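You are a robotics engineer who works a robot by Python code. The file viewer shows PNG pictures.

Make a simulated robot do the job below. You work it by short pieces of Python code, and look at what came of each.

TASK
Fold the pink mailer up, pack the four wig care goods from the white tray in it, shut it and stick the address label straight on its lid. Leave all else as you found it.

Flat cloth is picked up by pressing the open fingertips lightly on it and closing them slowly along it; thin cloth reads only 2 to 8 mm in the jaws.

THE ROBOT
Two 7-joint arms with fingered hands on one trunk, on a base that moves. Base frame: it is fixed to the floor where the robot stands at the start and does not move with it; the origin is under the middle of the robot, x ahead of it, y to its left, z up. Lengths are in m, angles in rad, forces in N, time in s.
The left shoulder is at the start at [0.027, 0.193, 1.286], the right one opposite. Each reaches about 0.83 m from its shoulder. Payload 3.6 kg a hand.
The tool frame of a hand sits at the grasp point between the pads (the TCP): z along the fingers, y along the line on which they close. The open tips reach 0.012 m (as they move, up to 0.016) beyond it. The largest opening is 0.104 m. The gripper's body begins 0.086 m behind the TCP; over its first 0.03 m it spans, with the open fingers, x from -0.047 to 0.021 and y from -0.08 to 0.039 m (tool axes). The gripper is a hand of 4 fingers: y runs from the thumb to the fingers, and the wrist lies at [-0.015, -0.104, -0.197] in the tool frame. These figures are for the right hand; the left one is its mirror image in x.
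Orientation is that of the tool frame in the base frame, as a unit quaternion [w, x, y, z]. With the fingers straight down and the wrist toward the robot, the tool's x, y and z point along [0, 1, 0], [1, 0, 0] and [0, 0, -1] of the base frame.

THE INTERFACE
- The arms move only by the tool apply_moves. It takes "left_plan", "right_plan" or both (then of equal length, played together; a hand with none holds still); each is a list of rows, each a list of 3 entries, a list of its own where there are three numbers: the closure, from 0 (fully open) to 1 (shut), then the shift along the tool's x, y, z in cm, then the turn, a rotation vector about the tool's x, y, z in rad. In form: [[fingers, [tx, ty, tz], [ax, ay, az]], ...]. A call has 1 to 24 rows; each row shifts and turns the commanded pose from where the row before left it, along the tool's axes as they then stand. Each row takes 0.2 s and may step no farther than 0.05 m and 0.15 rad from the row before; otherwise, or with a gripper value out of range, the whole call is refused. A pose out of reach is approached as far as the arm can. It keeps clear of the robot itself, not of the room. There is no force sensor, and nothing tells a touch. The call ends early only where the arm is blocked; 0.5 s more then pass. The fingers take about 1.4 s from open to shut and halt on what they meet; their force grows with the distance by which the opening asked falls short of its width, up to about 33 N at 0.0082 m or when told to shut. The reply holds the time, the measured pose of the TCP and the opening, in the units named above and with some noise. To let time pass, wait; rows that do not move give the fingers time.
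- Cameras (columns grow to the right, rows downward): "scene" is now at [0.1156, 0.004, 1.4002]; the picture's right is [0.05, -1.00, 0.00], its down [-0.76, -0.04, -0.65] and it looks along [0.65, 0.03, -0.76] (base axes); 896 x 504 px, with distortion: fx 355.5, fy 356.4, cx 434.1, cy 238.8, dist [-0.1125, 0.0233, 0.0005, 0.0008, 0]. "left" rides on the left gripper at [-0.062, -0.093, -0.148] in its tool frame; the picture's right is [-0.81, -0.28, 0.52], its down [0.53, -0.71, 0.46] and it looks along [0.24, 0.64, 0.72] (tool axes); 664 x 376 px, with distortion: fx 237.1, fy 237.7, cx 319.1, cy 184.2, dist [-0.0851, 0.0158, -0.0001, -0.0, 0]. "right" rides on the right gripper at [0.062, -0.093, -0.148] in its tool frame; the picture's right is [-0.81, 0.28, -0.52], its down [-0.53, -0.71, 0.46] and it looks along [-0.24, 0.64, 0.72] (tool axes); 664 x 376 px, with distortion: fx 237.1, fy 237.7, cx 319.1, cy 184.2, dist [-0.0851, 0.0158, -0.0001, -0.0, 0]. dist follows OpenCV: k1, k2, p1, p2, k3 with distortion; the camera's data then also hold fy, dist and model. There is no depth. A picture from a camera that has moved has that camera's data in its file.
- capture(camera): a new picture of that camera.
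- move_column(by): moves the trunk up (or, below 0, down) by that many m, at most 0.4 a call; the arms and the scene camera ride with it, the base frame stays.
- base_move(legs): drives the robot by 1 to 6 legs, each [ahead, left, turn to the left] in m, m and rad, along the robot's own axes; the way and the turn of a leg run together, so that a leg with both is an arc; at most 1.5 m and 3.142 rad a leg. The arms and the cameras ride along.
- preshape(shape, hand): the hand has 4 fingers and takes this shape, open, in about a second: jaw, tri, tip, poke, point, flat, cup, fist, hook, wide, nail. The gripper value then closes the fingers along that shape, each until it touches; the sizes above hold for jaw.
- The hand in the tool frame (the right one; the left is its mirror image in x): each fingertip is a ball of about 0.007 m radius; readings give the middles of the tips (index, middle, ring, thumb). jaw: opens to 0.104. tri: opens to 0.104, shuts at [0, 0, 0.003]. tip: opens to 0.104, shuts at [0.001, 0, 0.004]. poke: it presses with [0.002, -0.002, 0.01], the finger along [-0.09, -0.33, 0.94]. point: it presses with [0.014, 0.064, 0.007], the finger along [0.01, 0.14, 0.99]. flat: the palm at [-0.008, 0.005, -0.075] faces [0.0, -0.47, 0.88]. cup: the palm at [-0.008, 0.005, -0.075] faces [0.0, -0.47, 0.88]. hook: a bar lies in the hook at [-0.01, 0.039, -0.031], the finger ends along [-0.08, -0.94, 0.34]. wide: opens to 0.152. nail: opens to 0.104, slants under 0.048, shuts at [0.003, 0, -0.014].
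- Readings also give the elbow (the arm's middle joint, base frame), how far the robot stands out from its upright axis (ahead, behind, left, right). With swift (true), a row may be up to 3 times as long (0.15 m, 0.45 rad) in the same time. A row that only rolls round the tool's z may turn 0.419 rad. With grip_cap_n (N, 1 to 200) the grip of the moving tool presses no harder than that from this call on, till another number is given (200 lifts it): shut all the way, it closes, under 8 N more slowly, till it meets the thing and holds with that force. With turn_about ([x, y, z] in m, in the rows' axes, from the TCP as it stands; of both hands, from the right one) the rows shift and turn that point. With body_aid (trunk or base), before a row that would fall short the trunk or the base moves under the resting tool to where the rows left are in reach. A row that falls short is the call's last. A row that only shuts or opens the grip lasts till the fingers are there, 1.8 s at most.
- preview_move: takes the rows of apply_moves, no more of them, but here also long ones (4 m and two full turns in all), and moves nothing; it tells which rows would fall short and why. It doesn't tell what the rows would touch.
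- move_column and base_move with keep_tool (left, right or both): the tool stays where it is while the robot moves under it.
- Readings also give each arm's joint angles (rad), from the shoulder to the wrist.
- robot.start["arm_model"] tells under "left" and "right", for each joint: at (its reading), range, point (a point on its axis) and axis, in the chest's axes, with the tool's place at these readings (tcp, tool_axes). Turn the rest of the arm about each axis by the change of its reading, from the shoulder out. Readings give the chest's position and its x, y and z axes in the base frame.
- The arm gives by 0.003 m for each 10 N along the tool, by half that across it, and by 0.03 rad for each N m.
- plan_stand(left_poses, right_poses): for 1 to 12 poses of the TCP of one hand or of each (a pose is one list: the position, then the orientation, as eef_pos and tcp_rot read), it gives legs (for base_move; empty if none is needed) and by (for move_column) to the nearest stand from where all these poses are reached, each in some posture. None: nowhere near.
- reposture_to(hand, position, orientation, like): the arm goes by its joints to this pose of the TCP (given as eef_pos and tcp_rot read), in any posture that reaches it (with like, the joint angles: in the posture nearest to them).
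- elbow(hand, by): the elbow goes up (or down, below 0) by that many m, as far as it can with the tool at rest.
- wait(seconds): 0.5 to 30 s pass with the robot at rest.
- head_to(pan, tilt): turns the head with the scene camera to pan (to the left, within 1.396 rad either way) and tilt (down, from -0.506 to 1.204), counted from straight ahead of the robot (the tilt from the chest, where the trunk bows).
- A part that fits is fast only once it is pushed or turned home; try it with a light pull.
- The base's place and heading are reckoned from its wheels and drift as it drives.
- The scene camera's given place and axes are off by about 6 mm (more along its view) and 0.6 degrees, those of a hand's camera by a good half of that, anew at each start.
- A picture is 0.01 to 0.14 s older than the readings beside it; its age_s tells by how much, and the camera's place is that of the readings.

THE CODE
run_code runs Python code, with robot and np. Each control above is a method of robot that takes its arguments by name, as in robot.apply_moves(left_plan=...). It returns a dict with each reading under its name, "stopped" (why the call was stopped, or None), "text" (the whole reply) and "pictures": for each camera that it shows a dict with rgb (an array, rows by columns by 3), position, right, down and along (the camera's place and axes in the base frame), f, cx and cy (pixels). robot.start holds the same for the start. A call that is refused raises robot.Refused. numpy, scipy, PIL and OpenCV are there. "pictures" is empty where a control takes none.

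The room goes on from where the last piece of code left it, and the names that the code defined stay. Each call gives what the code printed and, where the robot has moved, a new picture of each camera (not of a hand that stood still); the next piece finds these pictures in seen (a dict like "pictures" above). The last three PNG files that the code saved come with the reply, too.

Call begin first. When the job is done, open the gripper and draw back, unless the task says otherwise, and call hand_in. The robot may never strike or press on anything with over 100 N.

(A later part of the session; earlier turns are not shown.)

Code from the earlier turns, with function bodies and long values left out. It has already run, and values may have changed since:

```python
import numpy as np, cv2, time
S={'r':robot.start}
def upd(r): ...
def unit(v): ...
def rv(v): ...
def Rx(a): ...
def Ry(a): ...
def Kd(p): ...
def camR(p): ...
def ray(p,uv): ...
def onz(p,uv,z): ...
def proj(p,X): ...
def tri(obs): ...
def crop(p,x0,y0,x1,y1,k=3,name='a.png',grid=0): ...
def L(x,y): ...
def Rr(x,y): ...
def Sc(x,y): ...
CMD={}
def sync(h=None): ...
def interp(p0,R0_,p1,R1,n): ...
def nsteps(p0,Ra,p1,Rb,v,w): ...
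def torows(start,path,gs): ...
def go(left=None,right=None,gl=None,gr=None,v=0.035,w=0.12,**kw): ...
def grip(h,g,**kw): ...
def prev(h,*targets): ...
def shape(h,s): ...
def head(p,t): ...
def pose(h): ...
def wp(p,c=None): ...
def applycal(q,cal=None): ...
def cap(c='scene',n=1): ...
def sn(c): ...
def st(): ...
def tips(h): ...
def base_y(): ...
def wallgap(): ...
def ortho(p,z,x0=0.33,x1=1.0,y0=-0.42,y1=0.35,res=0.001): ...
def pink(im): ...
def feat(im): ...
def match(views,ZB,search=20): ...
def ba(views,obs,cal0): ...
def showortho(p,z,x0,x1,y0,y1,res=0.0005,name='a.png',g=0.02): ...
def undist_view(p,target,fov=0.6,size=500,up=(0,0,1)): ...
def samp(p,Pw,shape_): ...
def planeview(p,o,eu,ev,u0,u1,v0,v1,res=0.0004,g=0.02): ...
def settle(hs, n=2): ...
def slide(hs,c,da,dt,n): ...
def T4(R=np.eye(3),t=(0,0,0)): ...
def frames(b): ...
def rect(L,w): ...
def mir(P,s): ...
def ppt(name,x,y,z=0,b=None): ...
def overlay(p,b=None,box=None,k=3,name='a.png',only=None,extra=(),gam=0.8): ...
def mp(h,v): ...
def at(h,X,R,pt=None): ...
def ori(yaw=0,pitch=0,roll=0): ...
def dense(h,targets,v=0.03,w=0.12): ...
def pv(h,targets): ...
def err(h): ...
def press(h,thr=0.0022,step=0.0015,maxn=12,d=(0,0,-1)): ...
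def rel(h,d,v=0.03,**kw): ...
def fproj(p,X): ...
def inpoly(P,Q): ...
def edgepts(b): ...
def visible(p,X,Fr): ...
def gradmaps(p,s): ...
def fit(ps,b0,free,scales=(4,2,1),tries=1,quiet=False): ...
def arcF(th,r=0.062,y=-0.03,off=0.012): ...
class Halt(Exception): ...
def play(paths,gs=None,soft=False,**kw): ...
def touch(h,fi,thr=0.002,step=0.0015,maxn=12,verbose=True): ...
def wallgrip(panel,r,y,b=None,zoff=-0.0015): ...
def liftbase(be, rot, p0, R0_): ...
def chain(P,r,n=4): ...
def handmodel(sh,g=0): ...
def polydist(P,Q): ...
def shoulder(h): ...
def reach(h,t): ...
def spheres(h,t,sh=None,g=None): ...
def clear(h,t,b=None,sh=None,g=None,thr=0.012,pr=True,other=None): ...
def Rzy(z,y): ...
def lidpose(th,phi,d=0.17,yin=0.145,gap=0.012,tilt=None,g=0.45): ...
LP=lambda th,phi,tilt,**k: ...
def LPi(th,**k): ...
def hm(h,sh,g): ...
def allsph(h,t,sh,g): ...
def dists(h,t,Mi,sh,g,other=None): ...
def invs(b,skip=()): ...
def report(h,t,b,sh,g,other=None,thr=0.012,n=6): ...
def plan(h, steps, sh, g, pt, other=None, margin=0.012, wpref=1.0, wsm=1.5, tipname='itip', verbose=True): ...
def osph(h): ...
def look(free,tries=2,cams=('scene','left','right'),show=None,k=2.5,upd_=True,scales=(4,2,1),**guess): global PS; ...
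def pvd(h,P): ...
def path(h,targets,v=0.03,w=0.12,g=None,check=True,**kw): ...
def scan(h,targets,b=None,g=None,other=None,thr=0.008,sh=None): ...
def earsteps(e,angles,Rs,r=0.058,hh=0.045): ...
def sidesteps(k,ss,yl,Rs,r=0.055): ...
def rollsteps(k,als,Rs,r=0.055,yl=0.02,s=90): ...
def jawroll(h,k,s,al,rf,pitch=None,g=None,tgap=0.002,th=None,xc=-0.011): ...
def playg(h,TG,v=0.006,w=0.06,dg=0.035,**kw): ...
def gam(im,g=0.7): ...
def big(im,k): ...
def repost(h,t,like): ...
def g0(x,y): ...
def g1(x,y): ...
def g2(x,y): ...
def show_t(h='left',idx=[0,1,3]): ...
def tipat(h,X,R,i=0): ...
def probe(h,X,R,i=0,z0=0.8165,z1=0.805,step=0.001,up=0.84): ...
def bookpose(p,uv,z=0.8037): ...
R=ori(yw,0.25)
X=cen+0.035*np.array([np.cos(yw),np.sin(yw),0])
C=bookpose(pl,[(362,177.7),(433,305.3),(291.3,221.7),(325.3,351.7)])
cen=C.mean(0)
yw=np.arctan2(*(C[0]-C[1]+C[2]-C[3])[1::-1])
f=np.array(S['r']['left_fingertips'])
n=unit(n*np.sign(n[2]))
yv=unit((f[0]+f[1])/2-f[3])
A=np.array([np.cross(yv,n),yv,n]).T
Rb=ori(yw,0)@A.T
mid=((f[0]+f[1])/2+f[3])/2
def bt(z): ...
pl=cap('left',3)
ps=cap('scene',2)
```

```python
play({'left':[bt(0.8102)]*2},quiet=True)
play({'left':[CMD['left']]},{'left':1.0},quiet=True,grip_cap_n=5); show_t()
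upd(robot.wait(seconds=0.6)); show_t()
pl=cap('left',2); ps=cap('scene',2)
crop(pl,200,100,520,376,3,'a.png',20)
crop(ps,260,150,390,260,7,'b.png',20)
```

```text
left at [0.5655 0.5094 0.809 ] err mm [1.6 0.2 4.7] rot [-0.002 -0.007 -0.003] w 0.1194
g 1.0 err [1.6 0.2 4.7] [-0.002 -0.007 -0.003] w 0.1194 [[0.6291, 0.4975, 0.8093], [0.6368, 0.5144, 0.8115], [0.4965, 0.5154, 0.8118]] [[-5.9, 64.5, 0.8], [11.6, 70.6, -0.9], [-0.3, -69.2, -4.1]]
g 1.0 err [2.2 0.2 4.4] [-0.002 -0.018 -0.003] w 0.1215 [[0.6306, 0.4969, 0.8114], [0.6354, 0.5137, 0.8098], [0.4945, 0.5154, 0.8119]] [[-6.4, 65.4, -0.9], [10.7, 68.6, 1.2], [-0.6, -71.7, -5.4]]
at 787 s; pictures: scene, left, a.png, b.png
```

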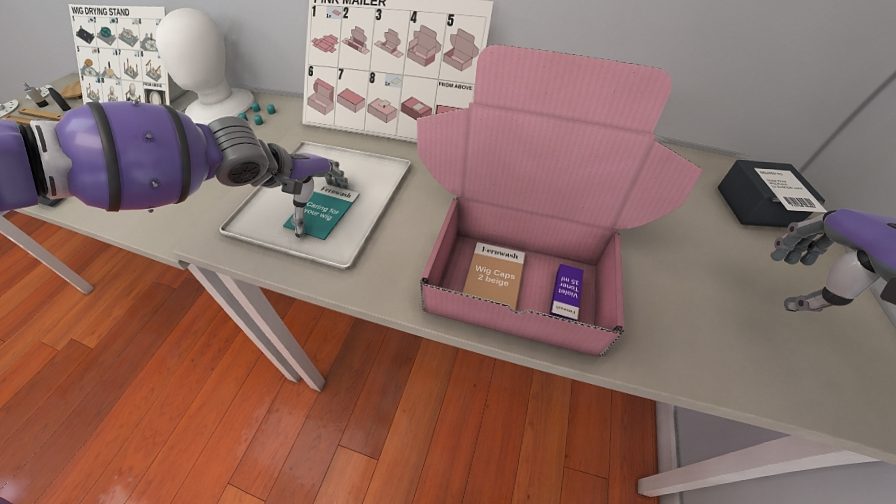

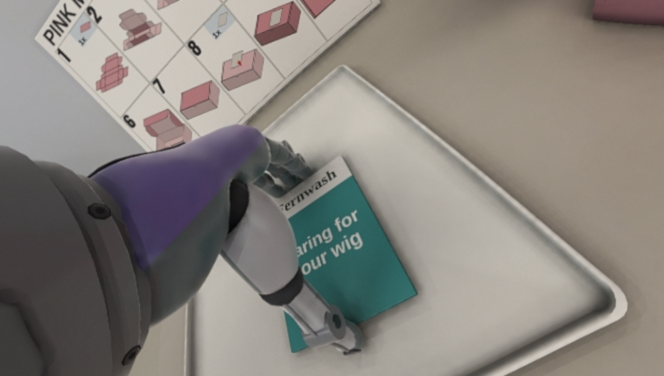

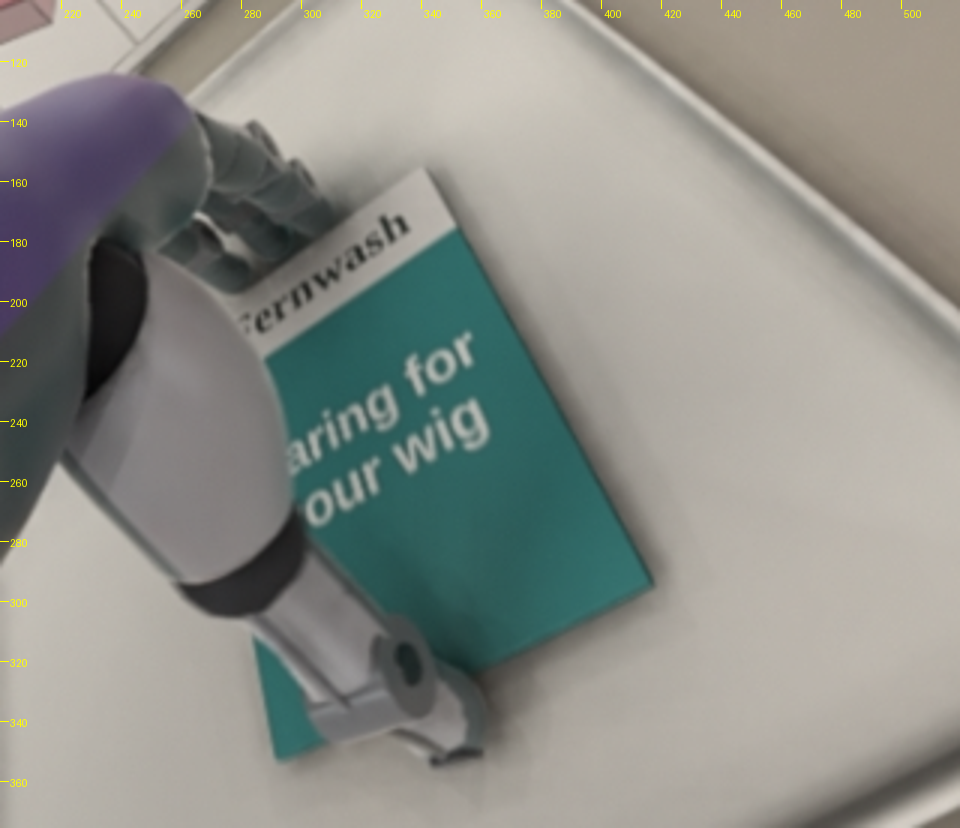

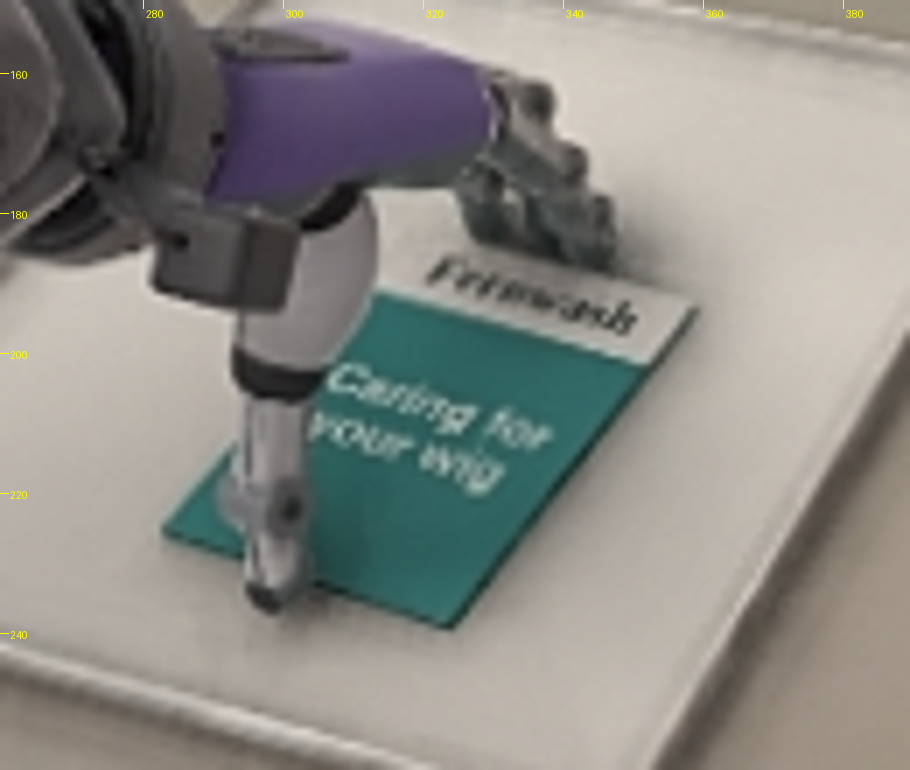

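```python
rel('left',(0,0,0.006),v=0.002); show_t()
rel('left',(0,0,0.014),v=0.004); show_t()
pl=cap('left',1); ps=cap('scene',1)
crop(pl,200,100,520,376,3,'a.png',20)
crop(ps,260,150,390,260,7,'b.png',20)
```

```text
left at [0.5648 0.5098 0.814 ] err mm [1.  0.6 3.7] rot [ 0.     0.    -0.003] w 0.1154
g 1.0 err [1.  0.6 3.7] [ 0.     0.    -0.003] w 0.1154 [[0.6236, 0.4982, 0.8136], [0.6283, 0.5149, 0.8129], [0.5, 0.5159, 0.8148]] [[-6.1, 59.6, 1.0], [11.0, 62.7, 2.1], [0.1, -65.1, -1.6]]
left at [0.5633 0.5095 0.8245] err mm [-0.5  0.3  0.2] rot [ 0.003  0.007 -0.003] w 0.0959
g 1.0 err [-0.5  0.3  0.2] [ 0.003  0.007 -0.003] w 0.0959 [[0.612, 0.4997, 0.8202], [0.6143, 0.5162, 0.8211], [0.5037, 0.5153, 0.8229]] [[-5.3, 49.4, 4.4], [11.3, 50.1, 3.9], [0.2, -59.9, 1.3]]
at 790 s; pictures: scene, left, a.png, b.png
```

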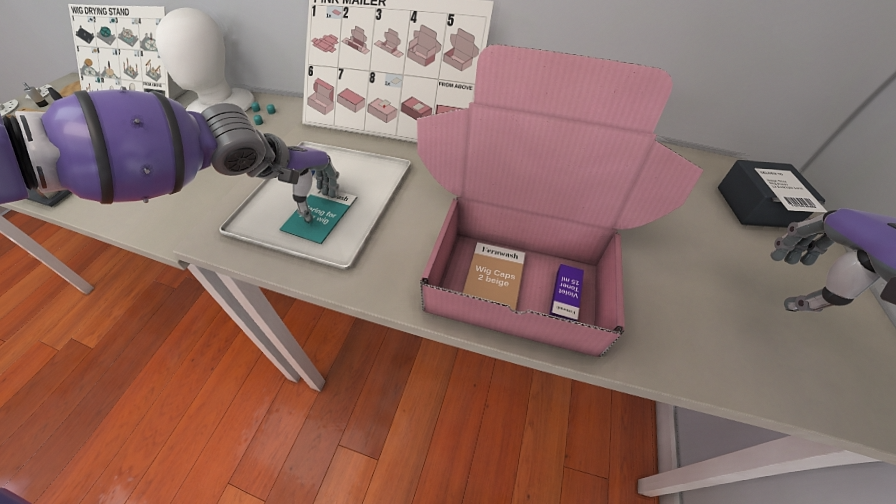

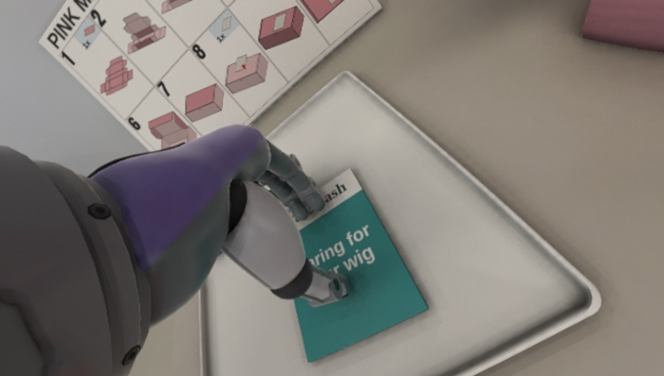

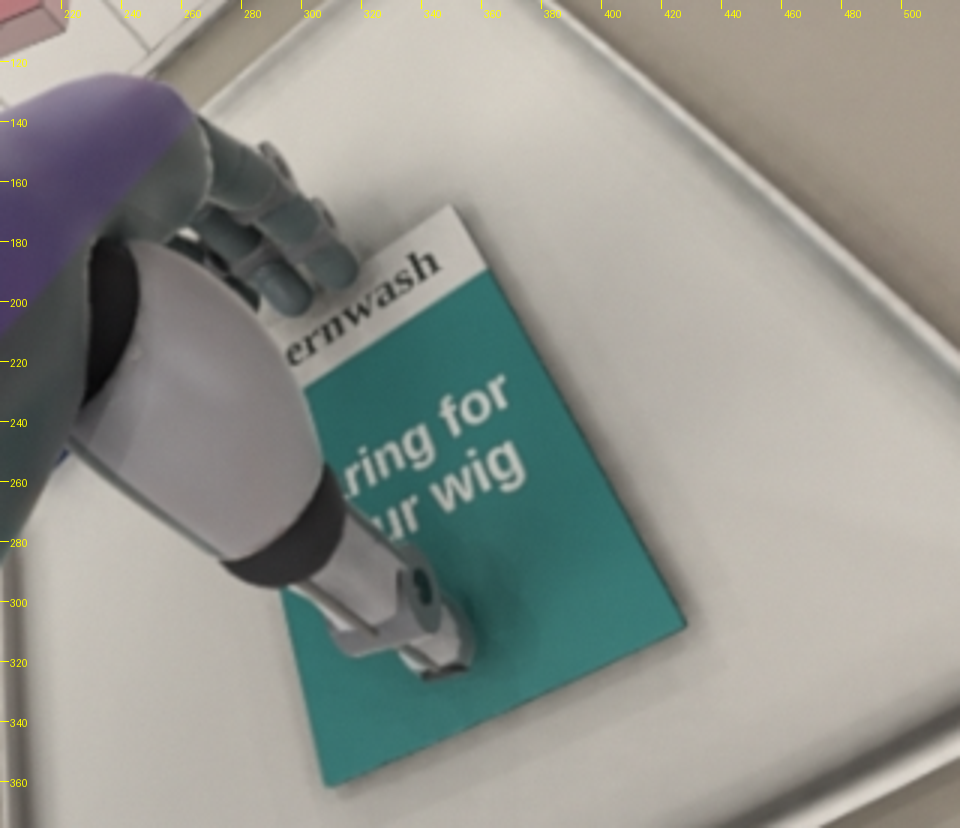

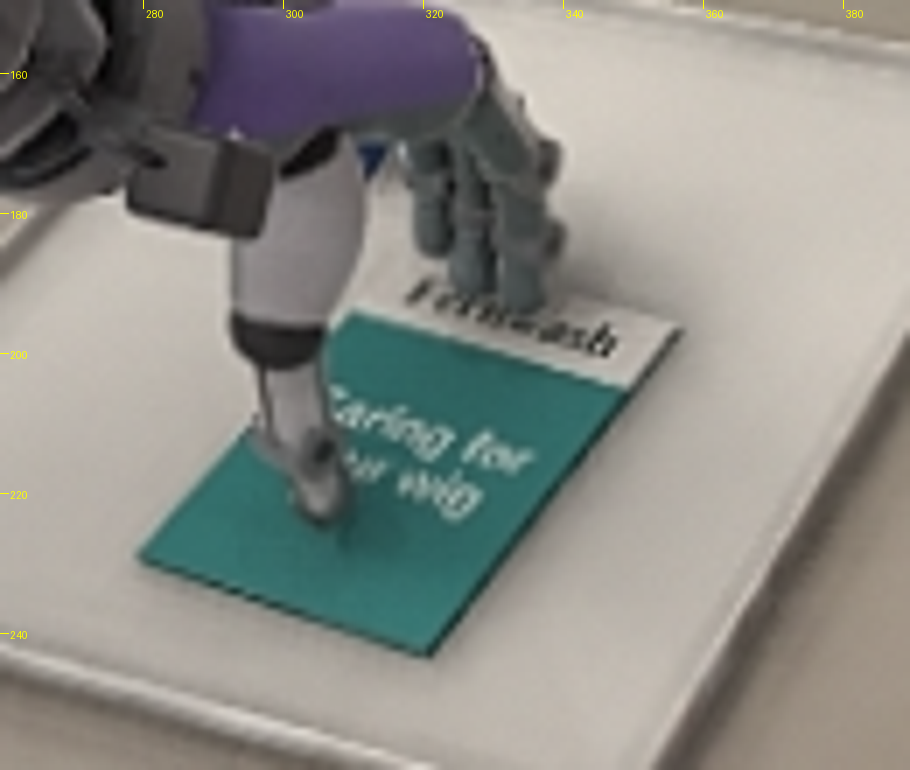

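```python
C=bookpose(pl,[(349.3,167.7),(428.3,308),(308.3,361.3)])
cen=(C[0]+C[2])/2; yw=np.arctan2(*(C[0]-C[1])[1::-1]); print(cen,yw)
rel('left',(0,0,0.025),v=0.012,grip_cap_n=200)
shape('left','point'); upd(robot.wait(seconds=0.5))
R=ori(-0.03,0.27); X=cen+0.075*np.array([np.cos(yw),np.sin(yw),0])
f0=np.array(S['r']['left_fingertips'])[0]
def pt_(x,y,z,R_=None): 
    R_=R if R_ is None else R_
    return (np.array([x,y,z])-R_@f0,R_)
path('left',[pt_(X[0],X[1],0.835),pt_(X[0],X[1],0.8125)],v=0.012)
path('left',[pt_(X[0],X[1],0.8085)],v=0.001); show_t(idx=[0])
path('left',[pt_(0.592,X[1],0.8085)],v=0.004); show_t(idx=[0])
pl=cap('left',1); ps=cap('scene',1)
crop(ps,210,130,420,280,4,'b.png',20)
```

```text
[[0.6115, 0.4623, 0.8037], [0.4866, 0.4701, 0.8037], [0.4933, 0.5593, 0.8037]]
[0.5524 0.5108 0.8037] -0.0624711807093612
left at [0.5639 0.5085 0.8488] err mm [ 0.  -0.7 -0.5] rot [ 0.003  0.007 -0.003] w 0.0001
left at [0.5674 0.5216 0.796 ] err mm [-0.9 -0.4 -0.2] rot [ 0.002  0.004 -0.004] w 0.096
left at [0.5686 0.5226 0.7923] err mm [0.3 0.6 0.1] rot [ 0.     0.003 -0.004] w 0.0
g 0.0 err [0.3 0.6 0.1] [ 0.     0.003 -0.004] w 0.0 [[0.6295, 0.5067, 0.8085]] [[-13.8, 63.5, 0.6]]
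left at [0.5333 0.5222 0.7926] err mm [0.3 0.1 0.4] rot [ 0.     0.003 -0.002] w 0.0959
g 0.0 err [0.3 0.1 0.4] [ 0.     0.003 -0.002] w 0.0959 [[0.5943, 0.5064, 0.8088]] [[-13.8, 63.5, 0.6]]
at 800 s; pictures: scene, left, b.png
```

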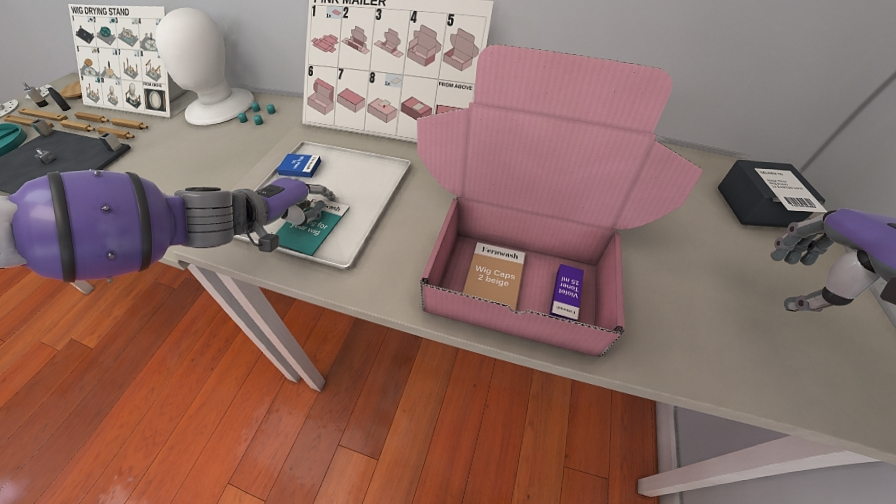

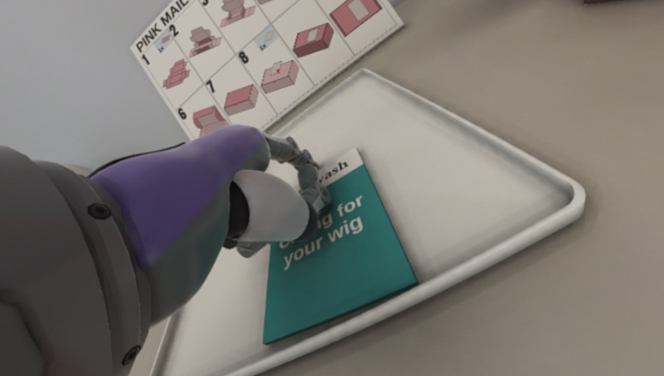

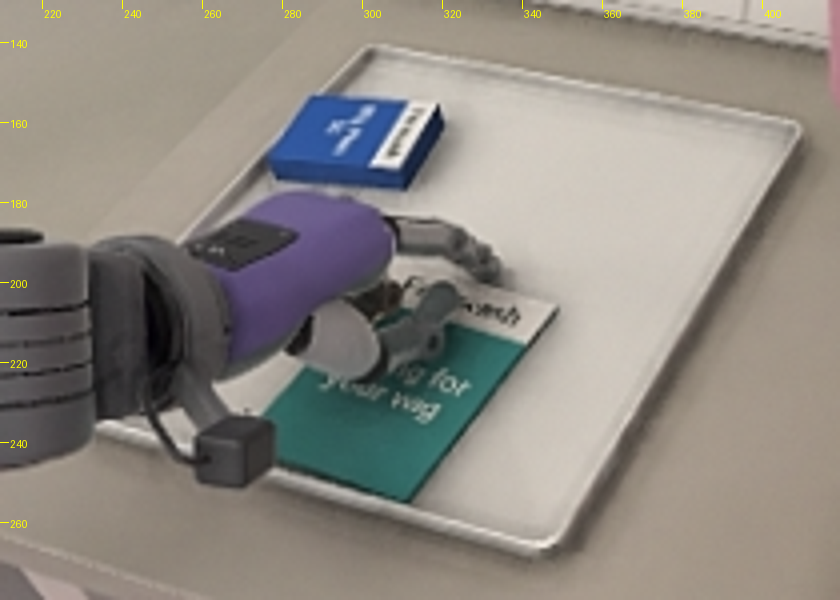

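```python
def trayc(p):
    # near right outer corner of the tray, by template match
    t=TRT; im=cv2.cvtColor(p['rgb'],cv2.COLOR_RGB2GRAY); r=cv2.matchTemplate(cv2.resize(im[235:290,315:380],None,fx=4,fy=4,interpolation=cv2.INTER_CUBIC),t,cv2.TM_CCOEFF_NORMED)
    _,mx,_,loc=cv2.minMaxLoc(r); uv=(315+loc[0]/4+14,235+loc[1]/4+14); return onz(p,uv,0.809)[0].round(4),round(mx,2)
TRT=cv2.resize(cv2.cvtColor(ps['rgb'],cv2.COLOR_RGB2GRAY)[252:274,330:358],None,fx=4,fy=4,interpolation=cv2.INTER_CUBIC)
print(trayc(ps))
for x in [0.588,0.584,0.580]:
    path('left',[pt_(x,X[1],0.8078)],v=0.002,quiet=True); show_t(idx=[0]); ps=cap('scene',1); print(trayc(ps))
pl=cap('left',2)
crop(pl,200,100,520,376,3,'a.png',20)
crop(ps,210,130,420,280,4,'b.png',20)
```

```text
(array([0.4527, 0.4066, 0.809 ]), 1.0)
g 0.0 err [-1.4  1.5  1. ] [-0.    -0.    -0.002] w 0.0 [[0.5886, 0.5078, 0.8089]] [[-13.8, 63.5, 0.6]]
(array([0.4527, 0.4066, 0.809 ]), 1.0)
g 0.0 err [0.7 1.2 1.9] [-0.    -0.    -0.002] w 0.0 [[0.5868, 0.5066, 0.8109]] [[-14.6, 64.0, -0.4]]
(array([0.4501, 0.4067, 0.809 ]), 0.99)
g 0.0 err [0.3 0.8 1.9] [-0.    -0.    -0.002] w 0.096 [[0.5809, 0.5066, 0.81]] [[-14.3, 62.3, 0.0]]
(array([0.4433, 0.4072, 0.809 ]), 0.99)
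at 802 s; pictures: scene, left, a.png, b.png
```

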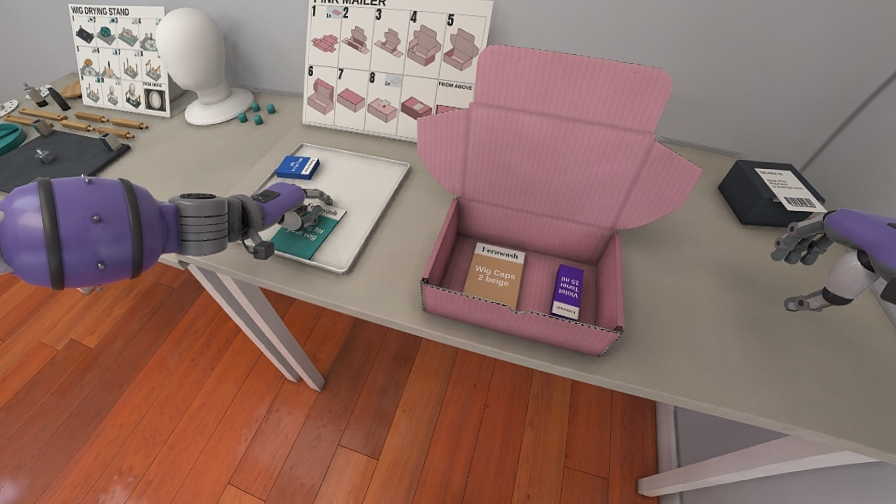

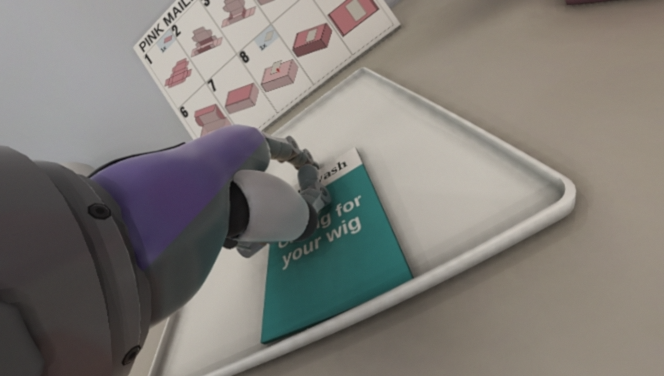

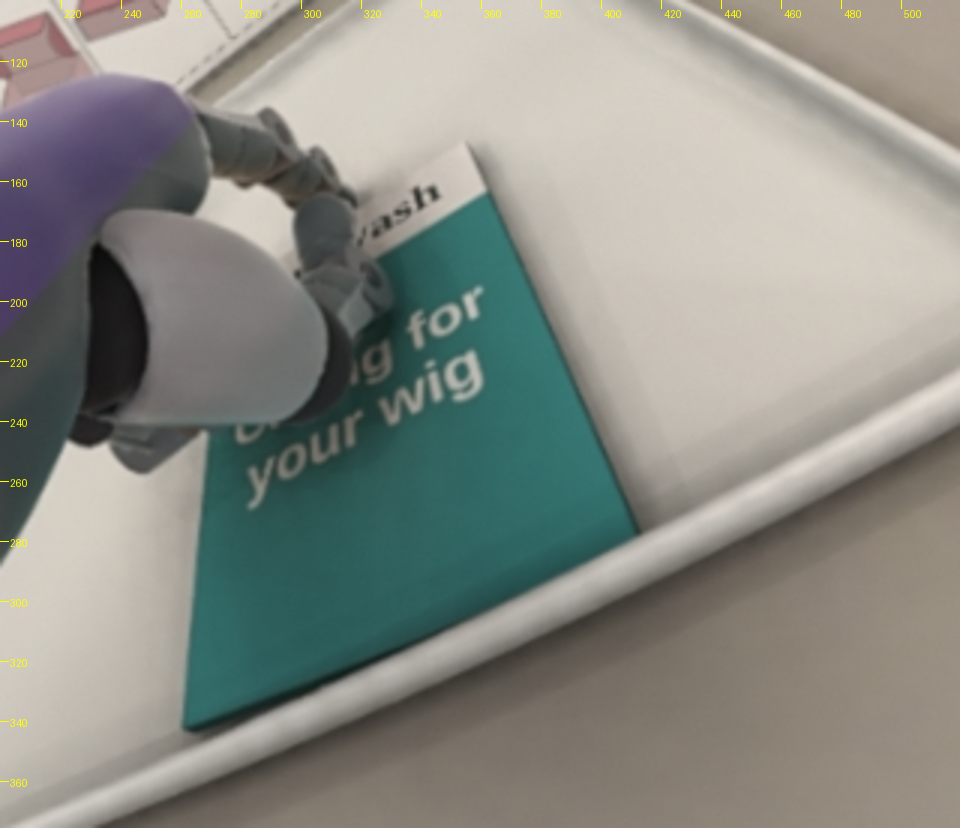

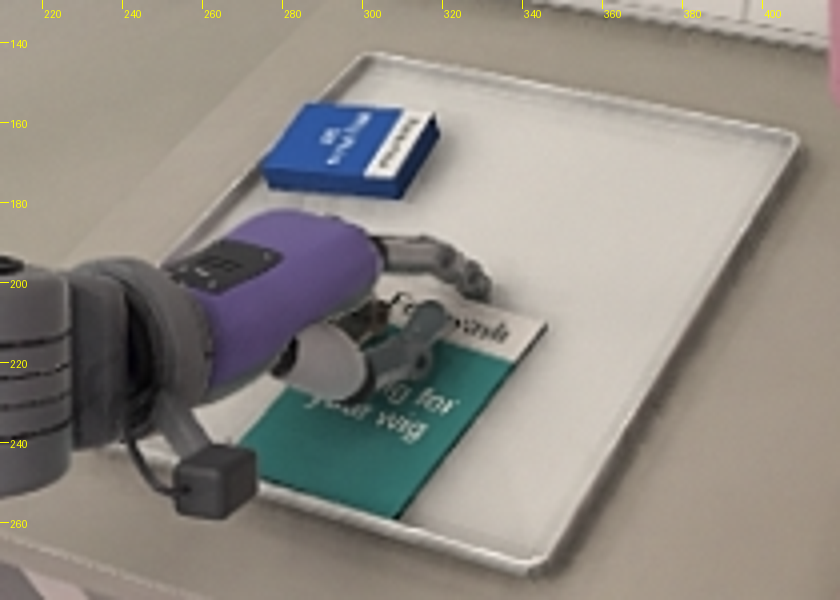

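```python
for x,z in [(0.578,0.8092),(0.575,0.8095),(0.573,0.813),(0.571,0.818)]:
    path('left',[pt_(x,X[1],z)],v=0.0015,quiet=True); show_t(idx=[0]); ps=cap('scene',1); print(trayc(ps))
pl=cap('left',2)
crop(pl,200,100,520,376,3,'a.png',20)
crop(ps,240,170,380,280,6,'b.png',20)
```

```text
g 0.0 err [0.1 0.6 0.9] [-0.    -0.    -0.002] w 0.096 [[0.5787, 0.5064, 0.8104]] [[-14.3, 62.3, 0.0]]
(array([0.4407, 0.4076, 0.809 ]), 0.99)
g 0.0 err [-0.5 -0.3  0.5] [ 0.     0.003 -0.002] w 0.096 [[0.5751, 0.5055, 0.8102]] [[-14.3, 62.3, 0.0]]
(array([0.4381, 0.4077, 0.809 ]), 0.99)
g 0.0 err [1.1 0.4 0.3] [0.    0.006 0.   ] w 0.096 [[0.5748, 0.5064, 0.8133]] [[-14.3, 62.3, 0.0]]
(array([0.4381, 0.4076, 0.809 ]), 0.99)
g 0.0 err [0.9 1.6 0.4] [0.002 0.007 0.001] w 0.0001 [[0.5731, 0.5083, 0.8177]] [[-13.5, 62.6, 0.7]]
(array([0.4381, 0.4076, 0.809 ]), 0.99)
at 806 s; pictures: scene, left, a.png, b.png
```

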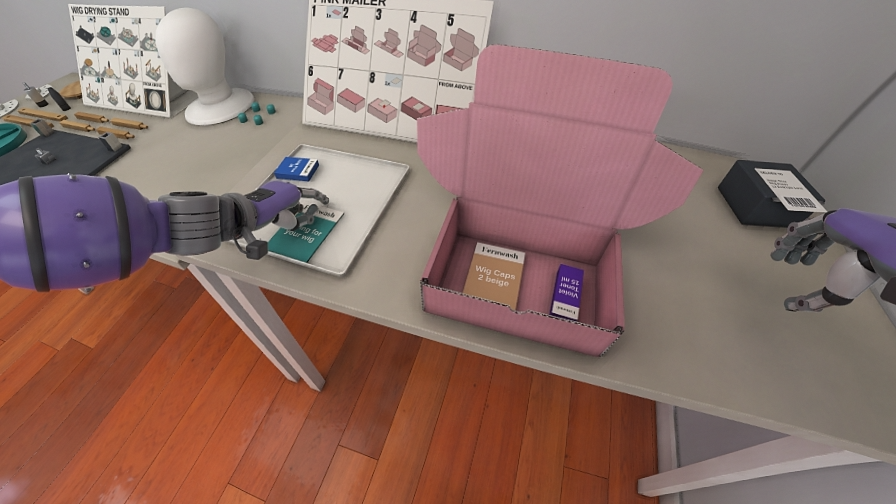

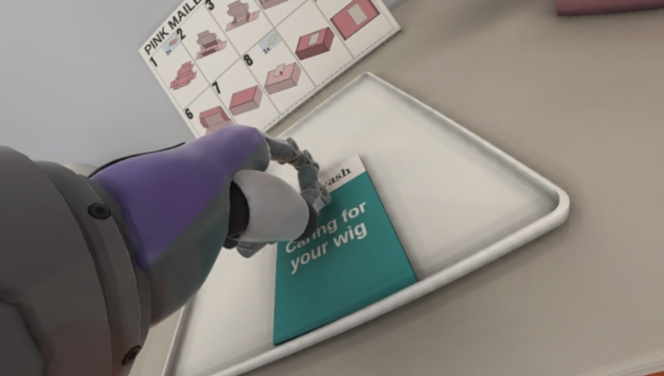

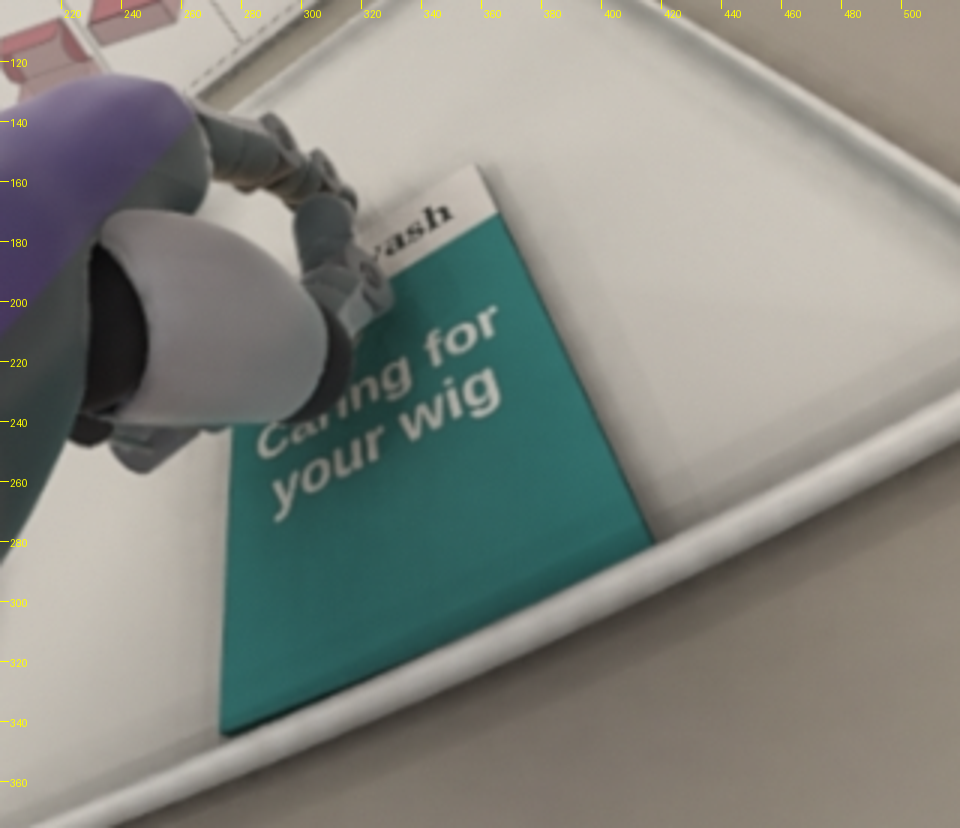

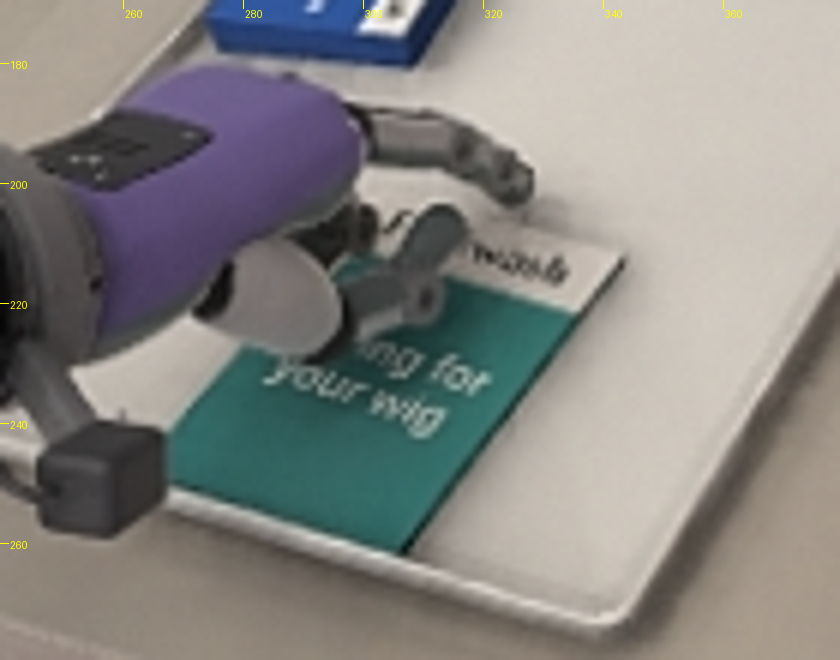

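```python
path('left',[pt_(0.58,X[1],0.835),pt_(0.60,0.533,0.835),pt_(0.60,0.533,0.812)],v=0.012,quiet=True)
press('left',thr=0.0016,step=0.001)
rel('left',(0.0155,0,0),v=0.003); ps=cap('scene',1); print(trayc(ps))
rel('left',(0,0,0.03),v=0.012)
for yaw in [-1.62,-1.2,-0.8,-0.4]:
    for rho in [0.75,0.95]:
        Rr=ori(yaw,0)@Ry(0)
        Rr=ori(yaw,0)@rv([0,rho,0]); 
        if (Rr@[-1,0,0])[2]>0: Rr=ori(yaw,0)@rv([0,-rho,0])
        t=(np.array([0.54,0.51,0.812]),Rr)
        print(yaw,rho,Rr[:,2].round(2),round(reach('left',t),3),prev('left',(t[0]+[0,0,0.05],Rr),t)[:260].replace('\n',' '))
```

```text
left press cmd [0.5411 0.5489 0.7907] err [0.5 2.1 1.7] tips z [0.8092 0.8456 0.85   0.8263] n 5
left at [0.5579 0.5489 0.792 ] err mm [ 1.3 -0.   1.3] rot [-0.002 -0.004 -0.003] w 0.0001
(array([0.45  , 0.4069, 0.809 ]), 0.99)
left at [0.5561 0.5483 0.82  ] err mm [-0.4 -0.6 -0.7] rot [-0.003  0.003 -0.003] w 0.0001
-1.62 0.75 [ 0.68 -0.03 -0.73] 0.491 every row is in reach left fingertips at the last pose, as now bent (base frame): [[0.384, 0.576, 0.802], [0.347, 0.639, 0.86], [0.354, 0.643, 0.875], [0.356, 0.603, 0.819]]
-1.62 0.95 [ 0.81 -0.04 -0.58] 0.484 every row is in reach left fingertips at the last pose, as now bent (base frame): [[0.386, 0.577, 0.8], [0.338, 0.637, 0.852], [0.342, 0.641, 0.869], [0.355, 0.603, 0.813]]
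-1.2 0.75 [ 0.64  0.25 -0.73] 0.434 every row is in reach left fingertips at the last pose, as now bent (base frame): [[0.409, 0.583, 0.802], [0.35, 0.625, 0.86], [0.354, 0.632, 0.875], [0.373, 0.596, 0.819]]
-1.2 0.95 [ 0.76  0.29 -0.58] 0.423 every row is in reach left fingertips at the last pose, as now bent (base frame): [[0.411, 0.585, 0.8], [0.343, 0.62, 0.852], [0.345, 0.625, 0.869], [0.372, 0.596, 0.813]]
-0.8 0.75 [ 0.49  0.47 -0.73] 0.397 every row is in reach left fingertips at the last pose, as now bent (base frame): [[0.428, 0.599, 0.802], [0.358, 0.615, 0.86], [0.359, 0.623, 0.875], [0.39, 0.597, 0.819]]
-0.8 0.95 [ 0.58  0.57 -0.58] 0.388 every row is in reach left fingertips at the last pose, as now bent (base frame): [[0.43, 0.601, 0.8], [0.353, 0.607, 0.852], [0.353, 0.612, 0.869], [0.39, 0.596, 0.813]]
-0.4 0.75 [ 0.27  0.63 -0.73] 0.389 every row is in reach left fingertips at the last pose, as now bent (base frame): [[0.44, 0.621, 0.802], [0.369, 0.608, 0.86], [0.367, 0.616, 0.875], [0.406, 0.604, 0.819]]
-0.4 0.95 [ 0.32  0.75 -0.58] 0.388 every row is in reach left fingertips at the last pose, as now bent (base frame): [[0.44, 0.623, 0.8], [0.368, 0.599, 0.852], [0.366, 0.604, 0.869], [0.406, 0.603, 0.813]]
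at 813 s; pictures: scene, left
```

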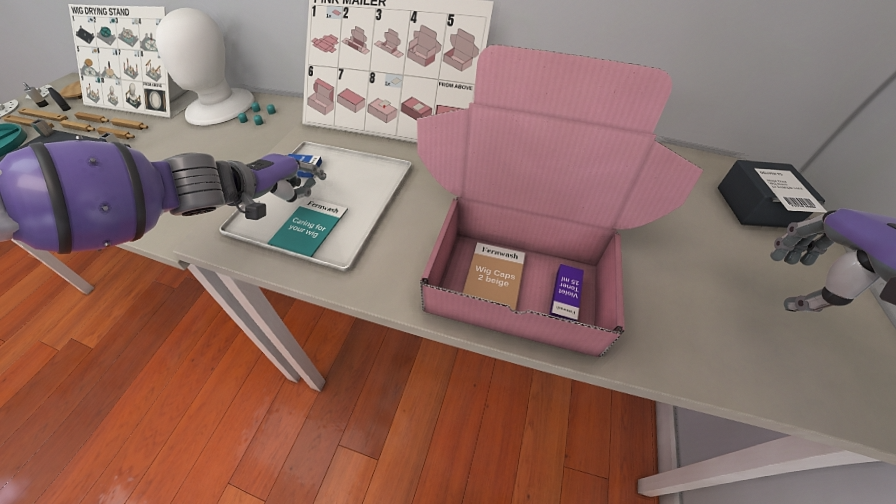

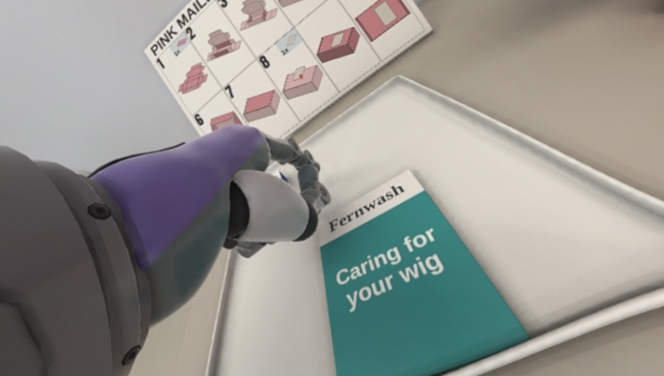

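```python
def rolled(yaw,rho):
    Rr=ori(yaw,0)@rv([0,rho,0])
    return Rr if (Rr@[-1,0,0])[2]<0 else ori(yaw,0)@rv([0,-rho,0])
rel('left',(-0.01,0,0.05),v=0.02)
shape('left','tip')
path('left',[(np.array([0.53,0.51,0.87]),rolled(-0.8,0.4)),(np.array([0.52,0.51,0.85]),rolled(-1.65,0.92))],v=0.02)
upd(robot.wait(seconds=0.6)); st(); show_t(idx=[0,3])
pl=cap('left',2); ps=cap('scene',2)
crop(ps,180,150,420,330,4,'b.png',20)
```

```text
left at [0.5458 0.5501 0.8691] err mm [-0.7  1.2 -1.6] rot [ 0.     0.003 -0.002] w 0.0001
left at [0.5202 0.5097 0.8492] err mm [ 0.2 -0.3 -0.8] rot [ 0.001  0.004 -0.003] w 0.1022
left [0.5203 0.5092 0.8491] y [-0.08 -1.   -0.  ] z [ 0.79 -0.07 -0.61] w 0.1022 tip q [1.466, 1.454, -1.473, 1.585, 2.88, -0.6, -2.875] elb [0.129 0.634 1.122]
right [ 0.4994 -0.1599  0.9505] y [0.98 0.   0.2 ] z [ 0.2  -0.   -0.98] w 0.0463 jaw q [0.726, 0.86, 0.009, 2.248, 0.679, -1.447, 0.487] elb [ 0.142 -0.291  0.969]
t 819.8 stopped None out [0.559, 0.26, 0.585, 0.508]
g 0.0 err [ 0.3 -0.8 -0.9] [ 0.001  0.004 -0.003] w 0.1022 [[0.517, 0.45, 0.848], [0.5272, 0.5693, 0.8477]] [[0.1, 59.3, 1.9], [0.0, -60.4, 2.4]]
at 820 s; pictures: scene, left, b.png
```

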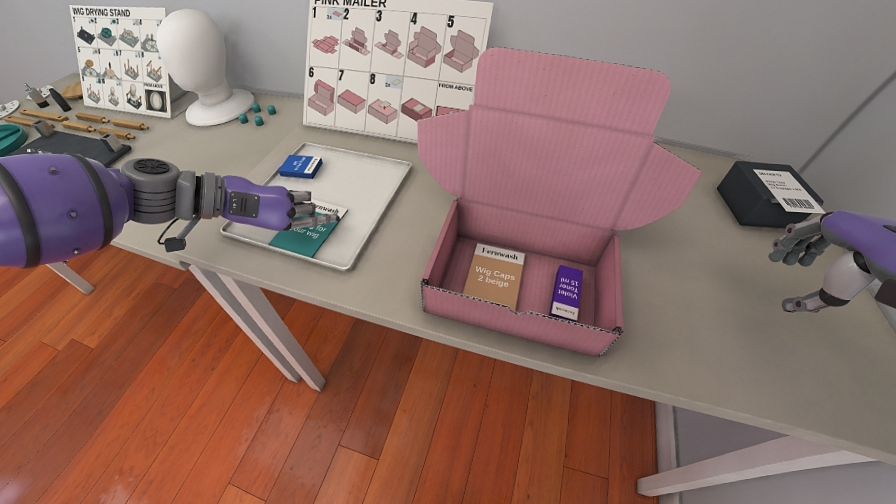

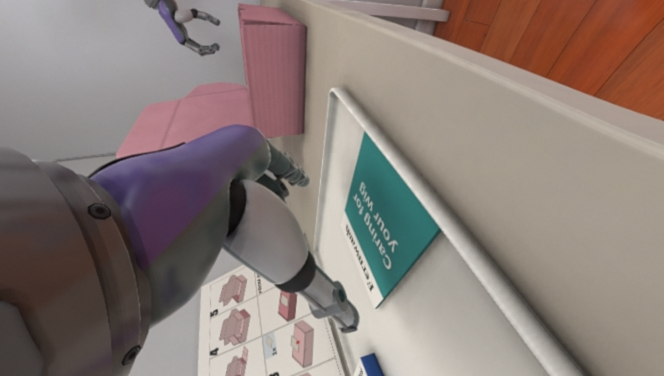

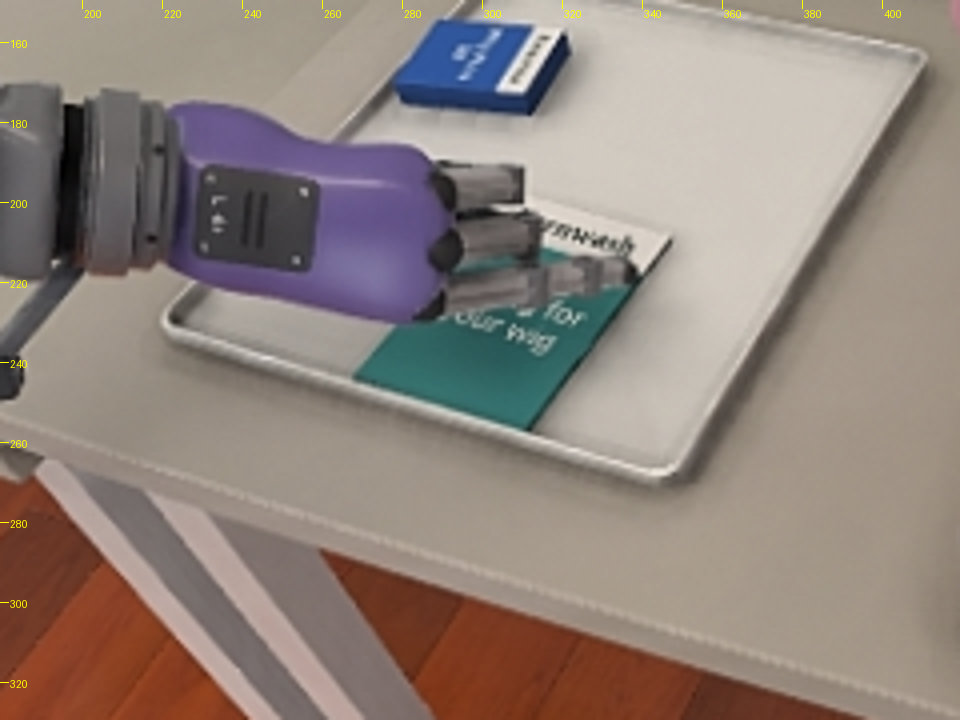

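```python
A_=onz(ps,[(346.8,207.6),(311.5,256.2),(267.8,244.0)],0.8037); print(A_)
B_=onz(pl,[(377,308.5),(439,230.5),(345,228),(364,133)],0.8037); print(B_)
yw=np.arctan2(*(A_[0]-A_[1])[1::-1]); u=np.array([np.cos(yw),np.sin(yw),0]); v_=np.array([-u[1],u[0],0])
cen=A_[0]-0.062*u+0.0448*v_; print(yw,cen, B_[0]-0.062*u-0.0448*v_)
cen=(cen+B_[0]-0.062*u-0.0448*v_)/2
grip('left',0.06); upd(robot.wait(seconds=0.8))
f=np.array(S['r']['left_fingertips']); mid=(f[0]+f[3])/2; print(f[[0,3]])
Rb=rolled(yw-np.pi/2,0.95)
def bt(z): return (np.r_[cen[:2],z]-Rb@mid,Rb)
path('left',[bt(0.83),bt(0.8135)],v=0.008)
for z in np.arange(0.8115,0.805,-0.001):
    play({'left':[bt(z)]*2},quiet=True)
    print(round(z,4),end=' '); show_t(idx=[0,3])
    if tips('left')[[0,3],2].mean()-z>0.0014: break
pl=cap('left',3); ps=cap('scene',2)
crop(pl,240,100,480,376,3,'a.png',20)
crop(ps,240,170,380,280,6,'b.png',20)
```

```text
[[0.5807 0.4682 0.8037]
 [0.4589 0.4732 0.8037]
 [0.4593 0.5623 0.8037]]
[[0.5871 0.5582 0.8037]
 [0.467  0.5649 0.8037]
 [0.5789 0.4747 0.8037]
 [0.4656 0.472  0.8037]]
-0.04171387638355886 [0.5206 0.5155 0.8037] [0.5233 0.516  0.8037]
left at [0.5203 0.5093 0.8492] err mm [ 0.3 -0.7 -0.8] rot [ 0.001  0.006 -0.003] w 0.0948
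[[ 0.0002  0.053   0.0045]
 [-0.0002 -0.0572  0.0021]]
left at [0.5194 0.5137 0.8155] err mm [ 0.2 -0.   0.1] rot [ 0.001  0.003 -0.   ] w 0.0947
0.8115 g 0.06 err [-0.6  1.6  1. ] [ 0.001  0.003 -0.   ] w 0.0947 [[0.5202, 0.4623, 0.8119], [0.5226, 0.5725, 0.8131]] [[0.2, 53.0, 4.5], [-0.2, -57.2, 2.1]]
0.8105 g 0.06 err [0.1 1.4 0.3] [ 0.001  0.003 -0.   ] w 0.0946 [[0.5199, 0.4613, 0.8094], [0.5233, 0.5723, 0.8114]] [[-0.9, 53.9, 4.2], [-0.2, -57.2, 2.1]]
0.8095 g 0.06 err [ 0.3  0.1 -0.8] [ 0.001  0.003 -0.   ] w 0.0937 [[0.5198, 0.4581, 0.8087], [0.5248, 0.5712, 0.8106]] [[0.0, 55.8, 3.2], [1.6, -57.5, 2.4]]
0.8085 g 0.06 err [0.4 0.6 0.3] [0.003 0.002 0.   ] w 0.0925 [[0.5199, 0.4586, 0.8087], [0.5239, 0.569, 0.8101]] [[0.0, 55.8, 3.2], [0.6, -54.7, 2.1]]
0.8075 g 0.06 err [0.3 0.1 2.6] [ 0.004 -0.    -0.001] w 0.0902 [[0.5198, 0.4602, 0.8099], [0.524, 0.5681, 0.8115]] [[0.0, 53.7, 3.2], [0.7, -54.3, 2.1]]
at 828 s; pictures: scene, left, a.png, b.png
```

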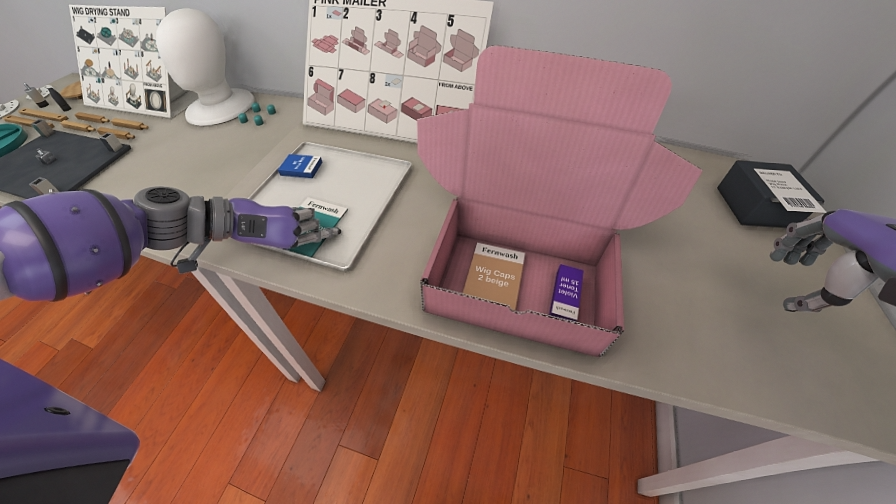

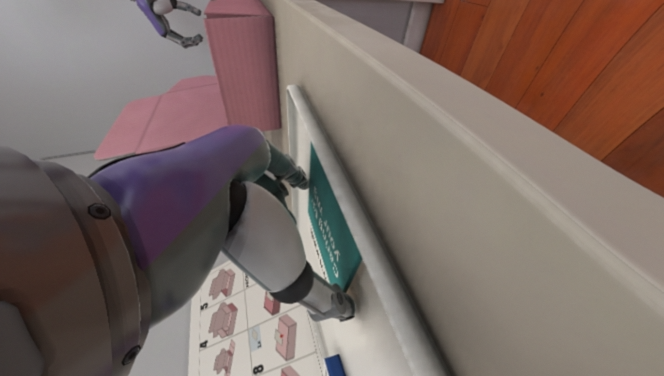

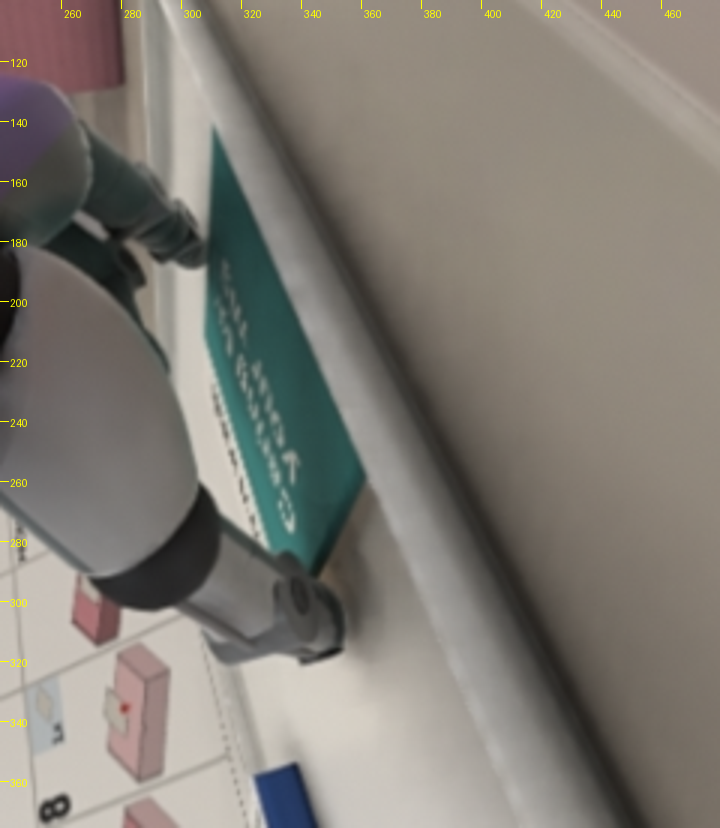

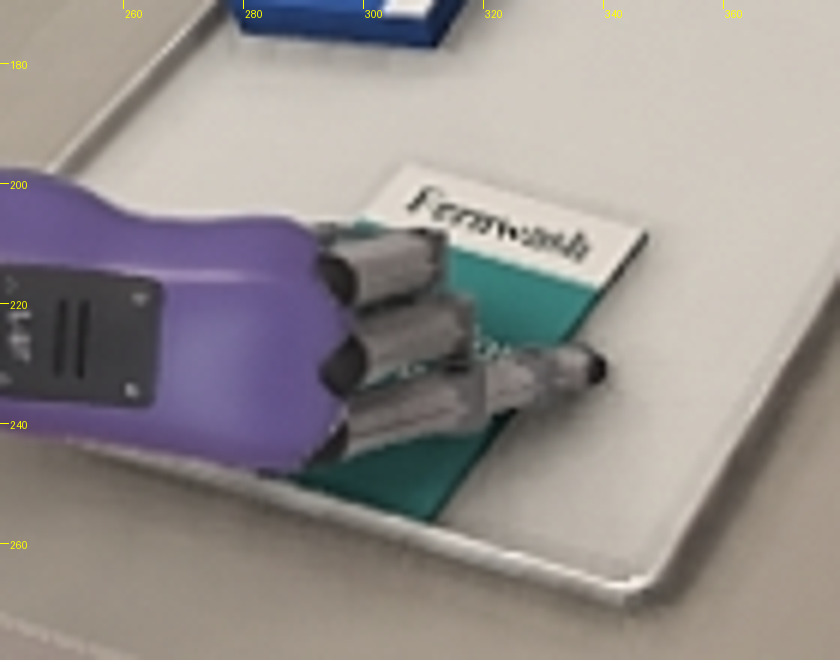

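```python
play({'left':[bt(0.8086)]*2},quiet=True)
play({'left':[CMD['left']]},{'left':1.0},quiet=True,grip_cap_n=4); show_t(idx=[0,3])
upd(robot.wait(seconds=0.6)); show_t(idx=[0,3])
pl0=cap('left',1)
rel('left',(0.002,0,0.012),v=0.004); show_t(idx=[0,3])
pl=cap('left',1); ps=cap('scene',1)
crop(pl0,240,100,480,376,3,'c.png',20)
crop(pl,240,100,480,376,3,'a.png',20)
crop(ps,240,170,380,280,6,'b.png',20)
```

```text
g 1.0 err [0.  0.1 1.1] [-0.004  0.004 -0.003] w 0.0831 [[0.521, 0.4638, 0.8103], [0.5243, 0.5639, 0.8115]] [[1.1, 50.0, 4.1], [1.7, -50.2, 2.2]]
g 1.0 err [ 0.1 -0.   1. ] [-0.004  0.004 -0.003] w 0.0823 [[0.5206, 0.4649, 0.8106], [0.5243, 0.5638, 0.8114]] [[1.2, 48.8, 3.5], [1.7, -50.2, 2.2]]
left at [0.5213 0.5146 0.8224] err mm [ 0.1  0.8 -0.1] rot [ 0.     0.007 -0.001] w 0.0681
g 1.0 err [ 0.1  0.8 -0.1] [ 0.     0.007 -0.001] w 0.0681 [[0.5225, 0.4759, 0.8191], [0.5254, 0.5556, 0.821]] [[-1.0, 38.6, 4.3], [0.2, -41.2, 2.7]]
at 833 s; pictures: scene, left, c.png, a.png, b.png
```

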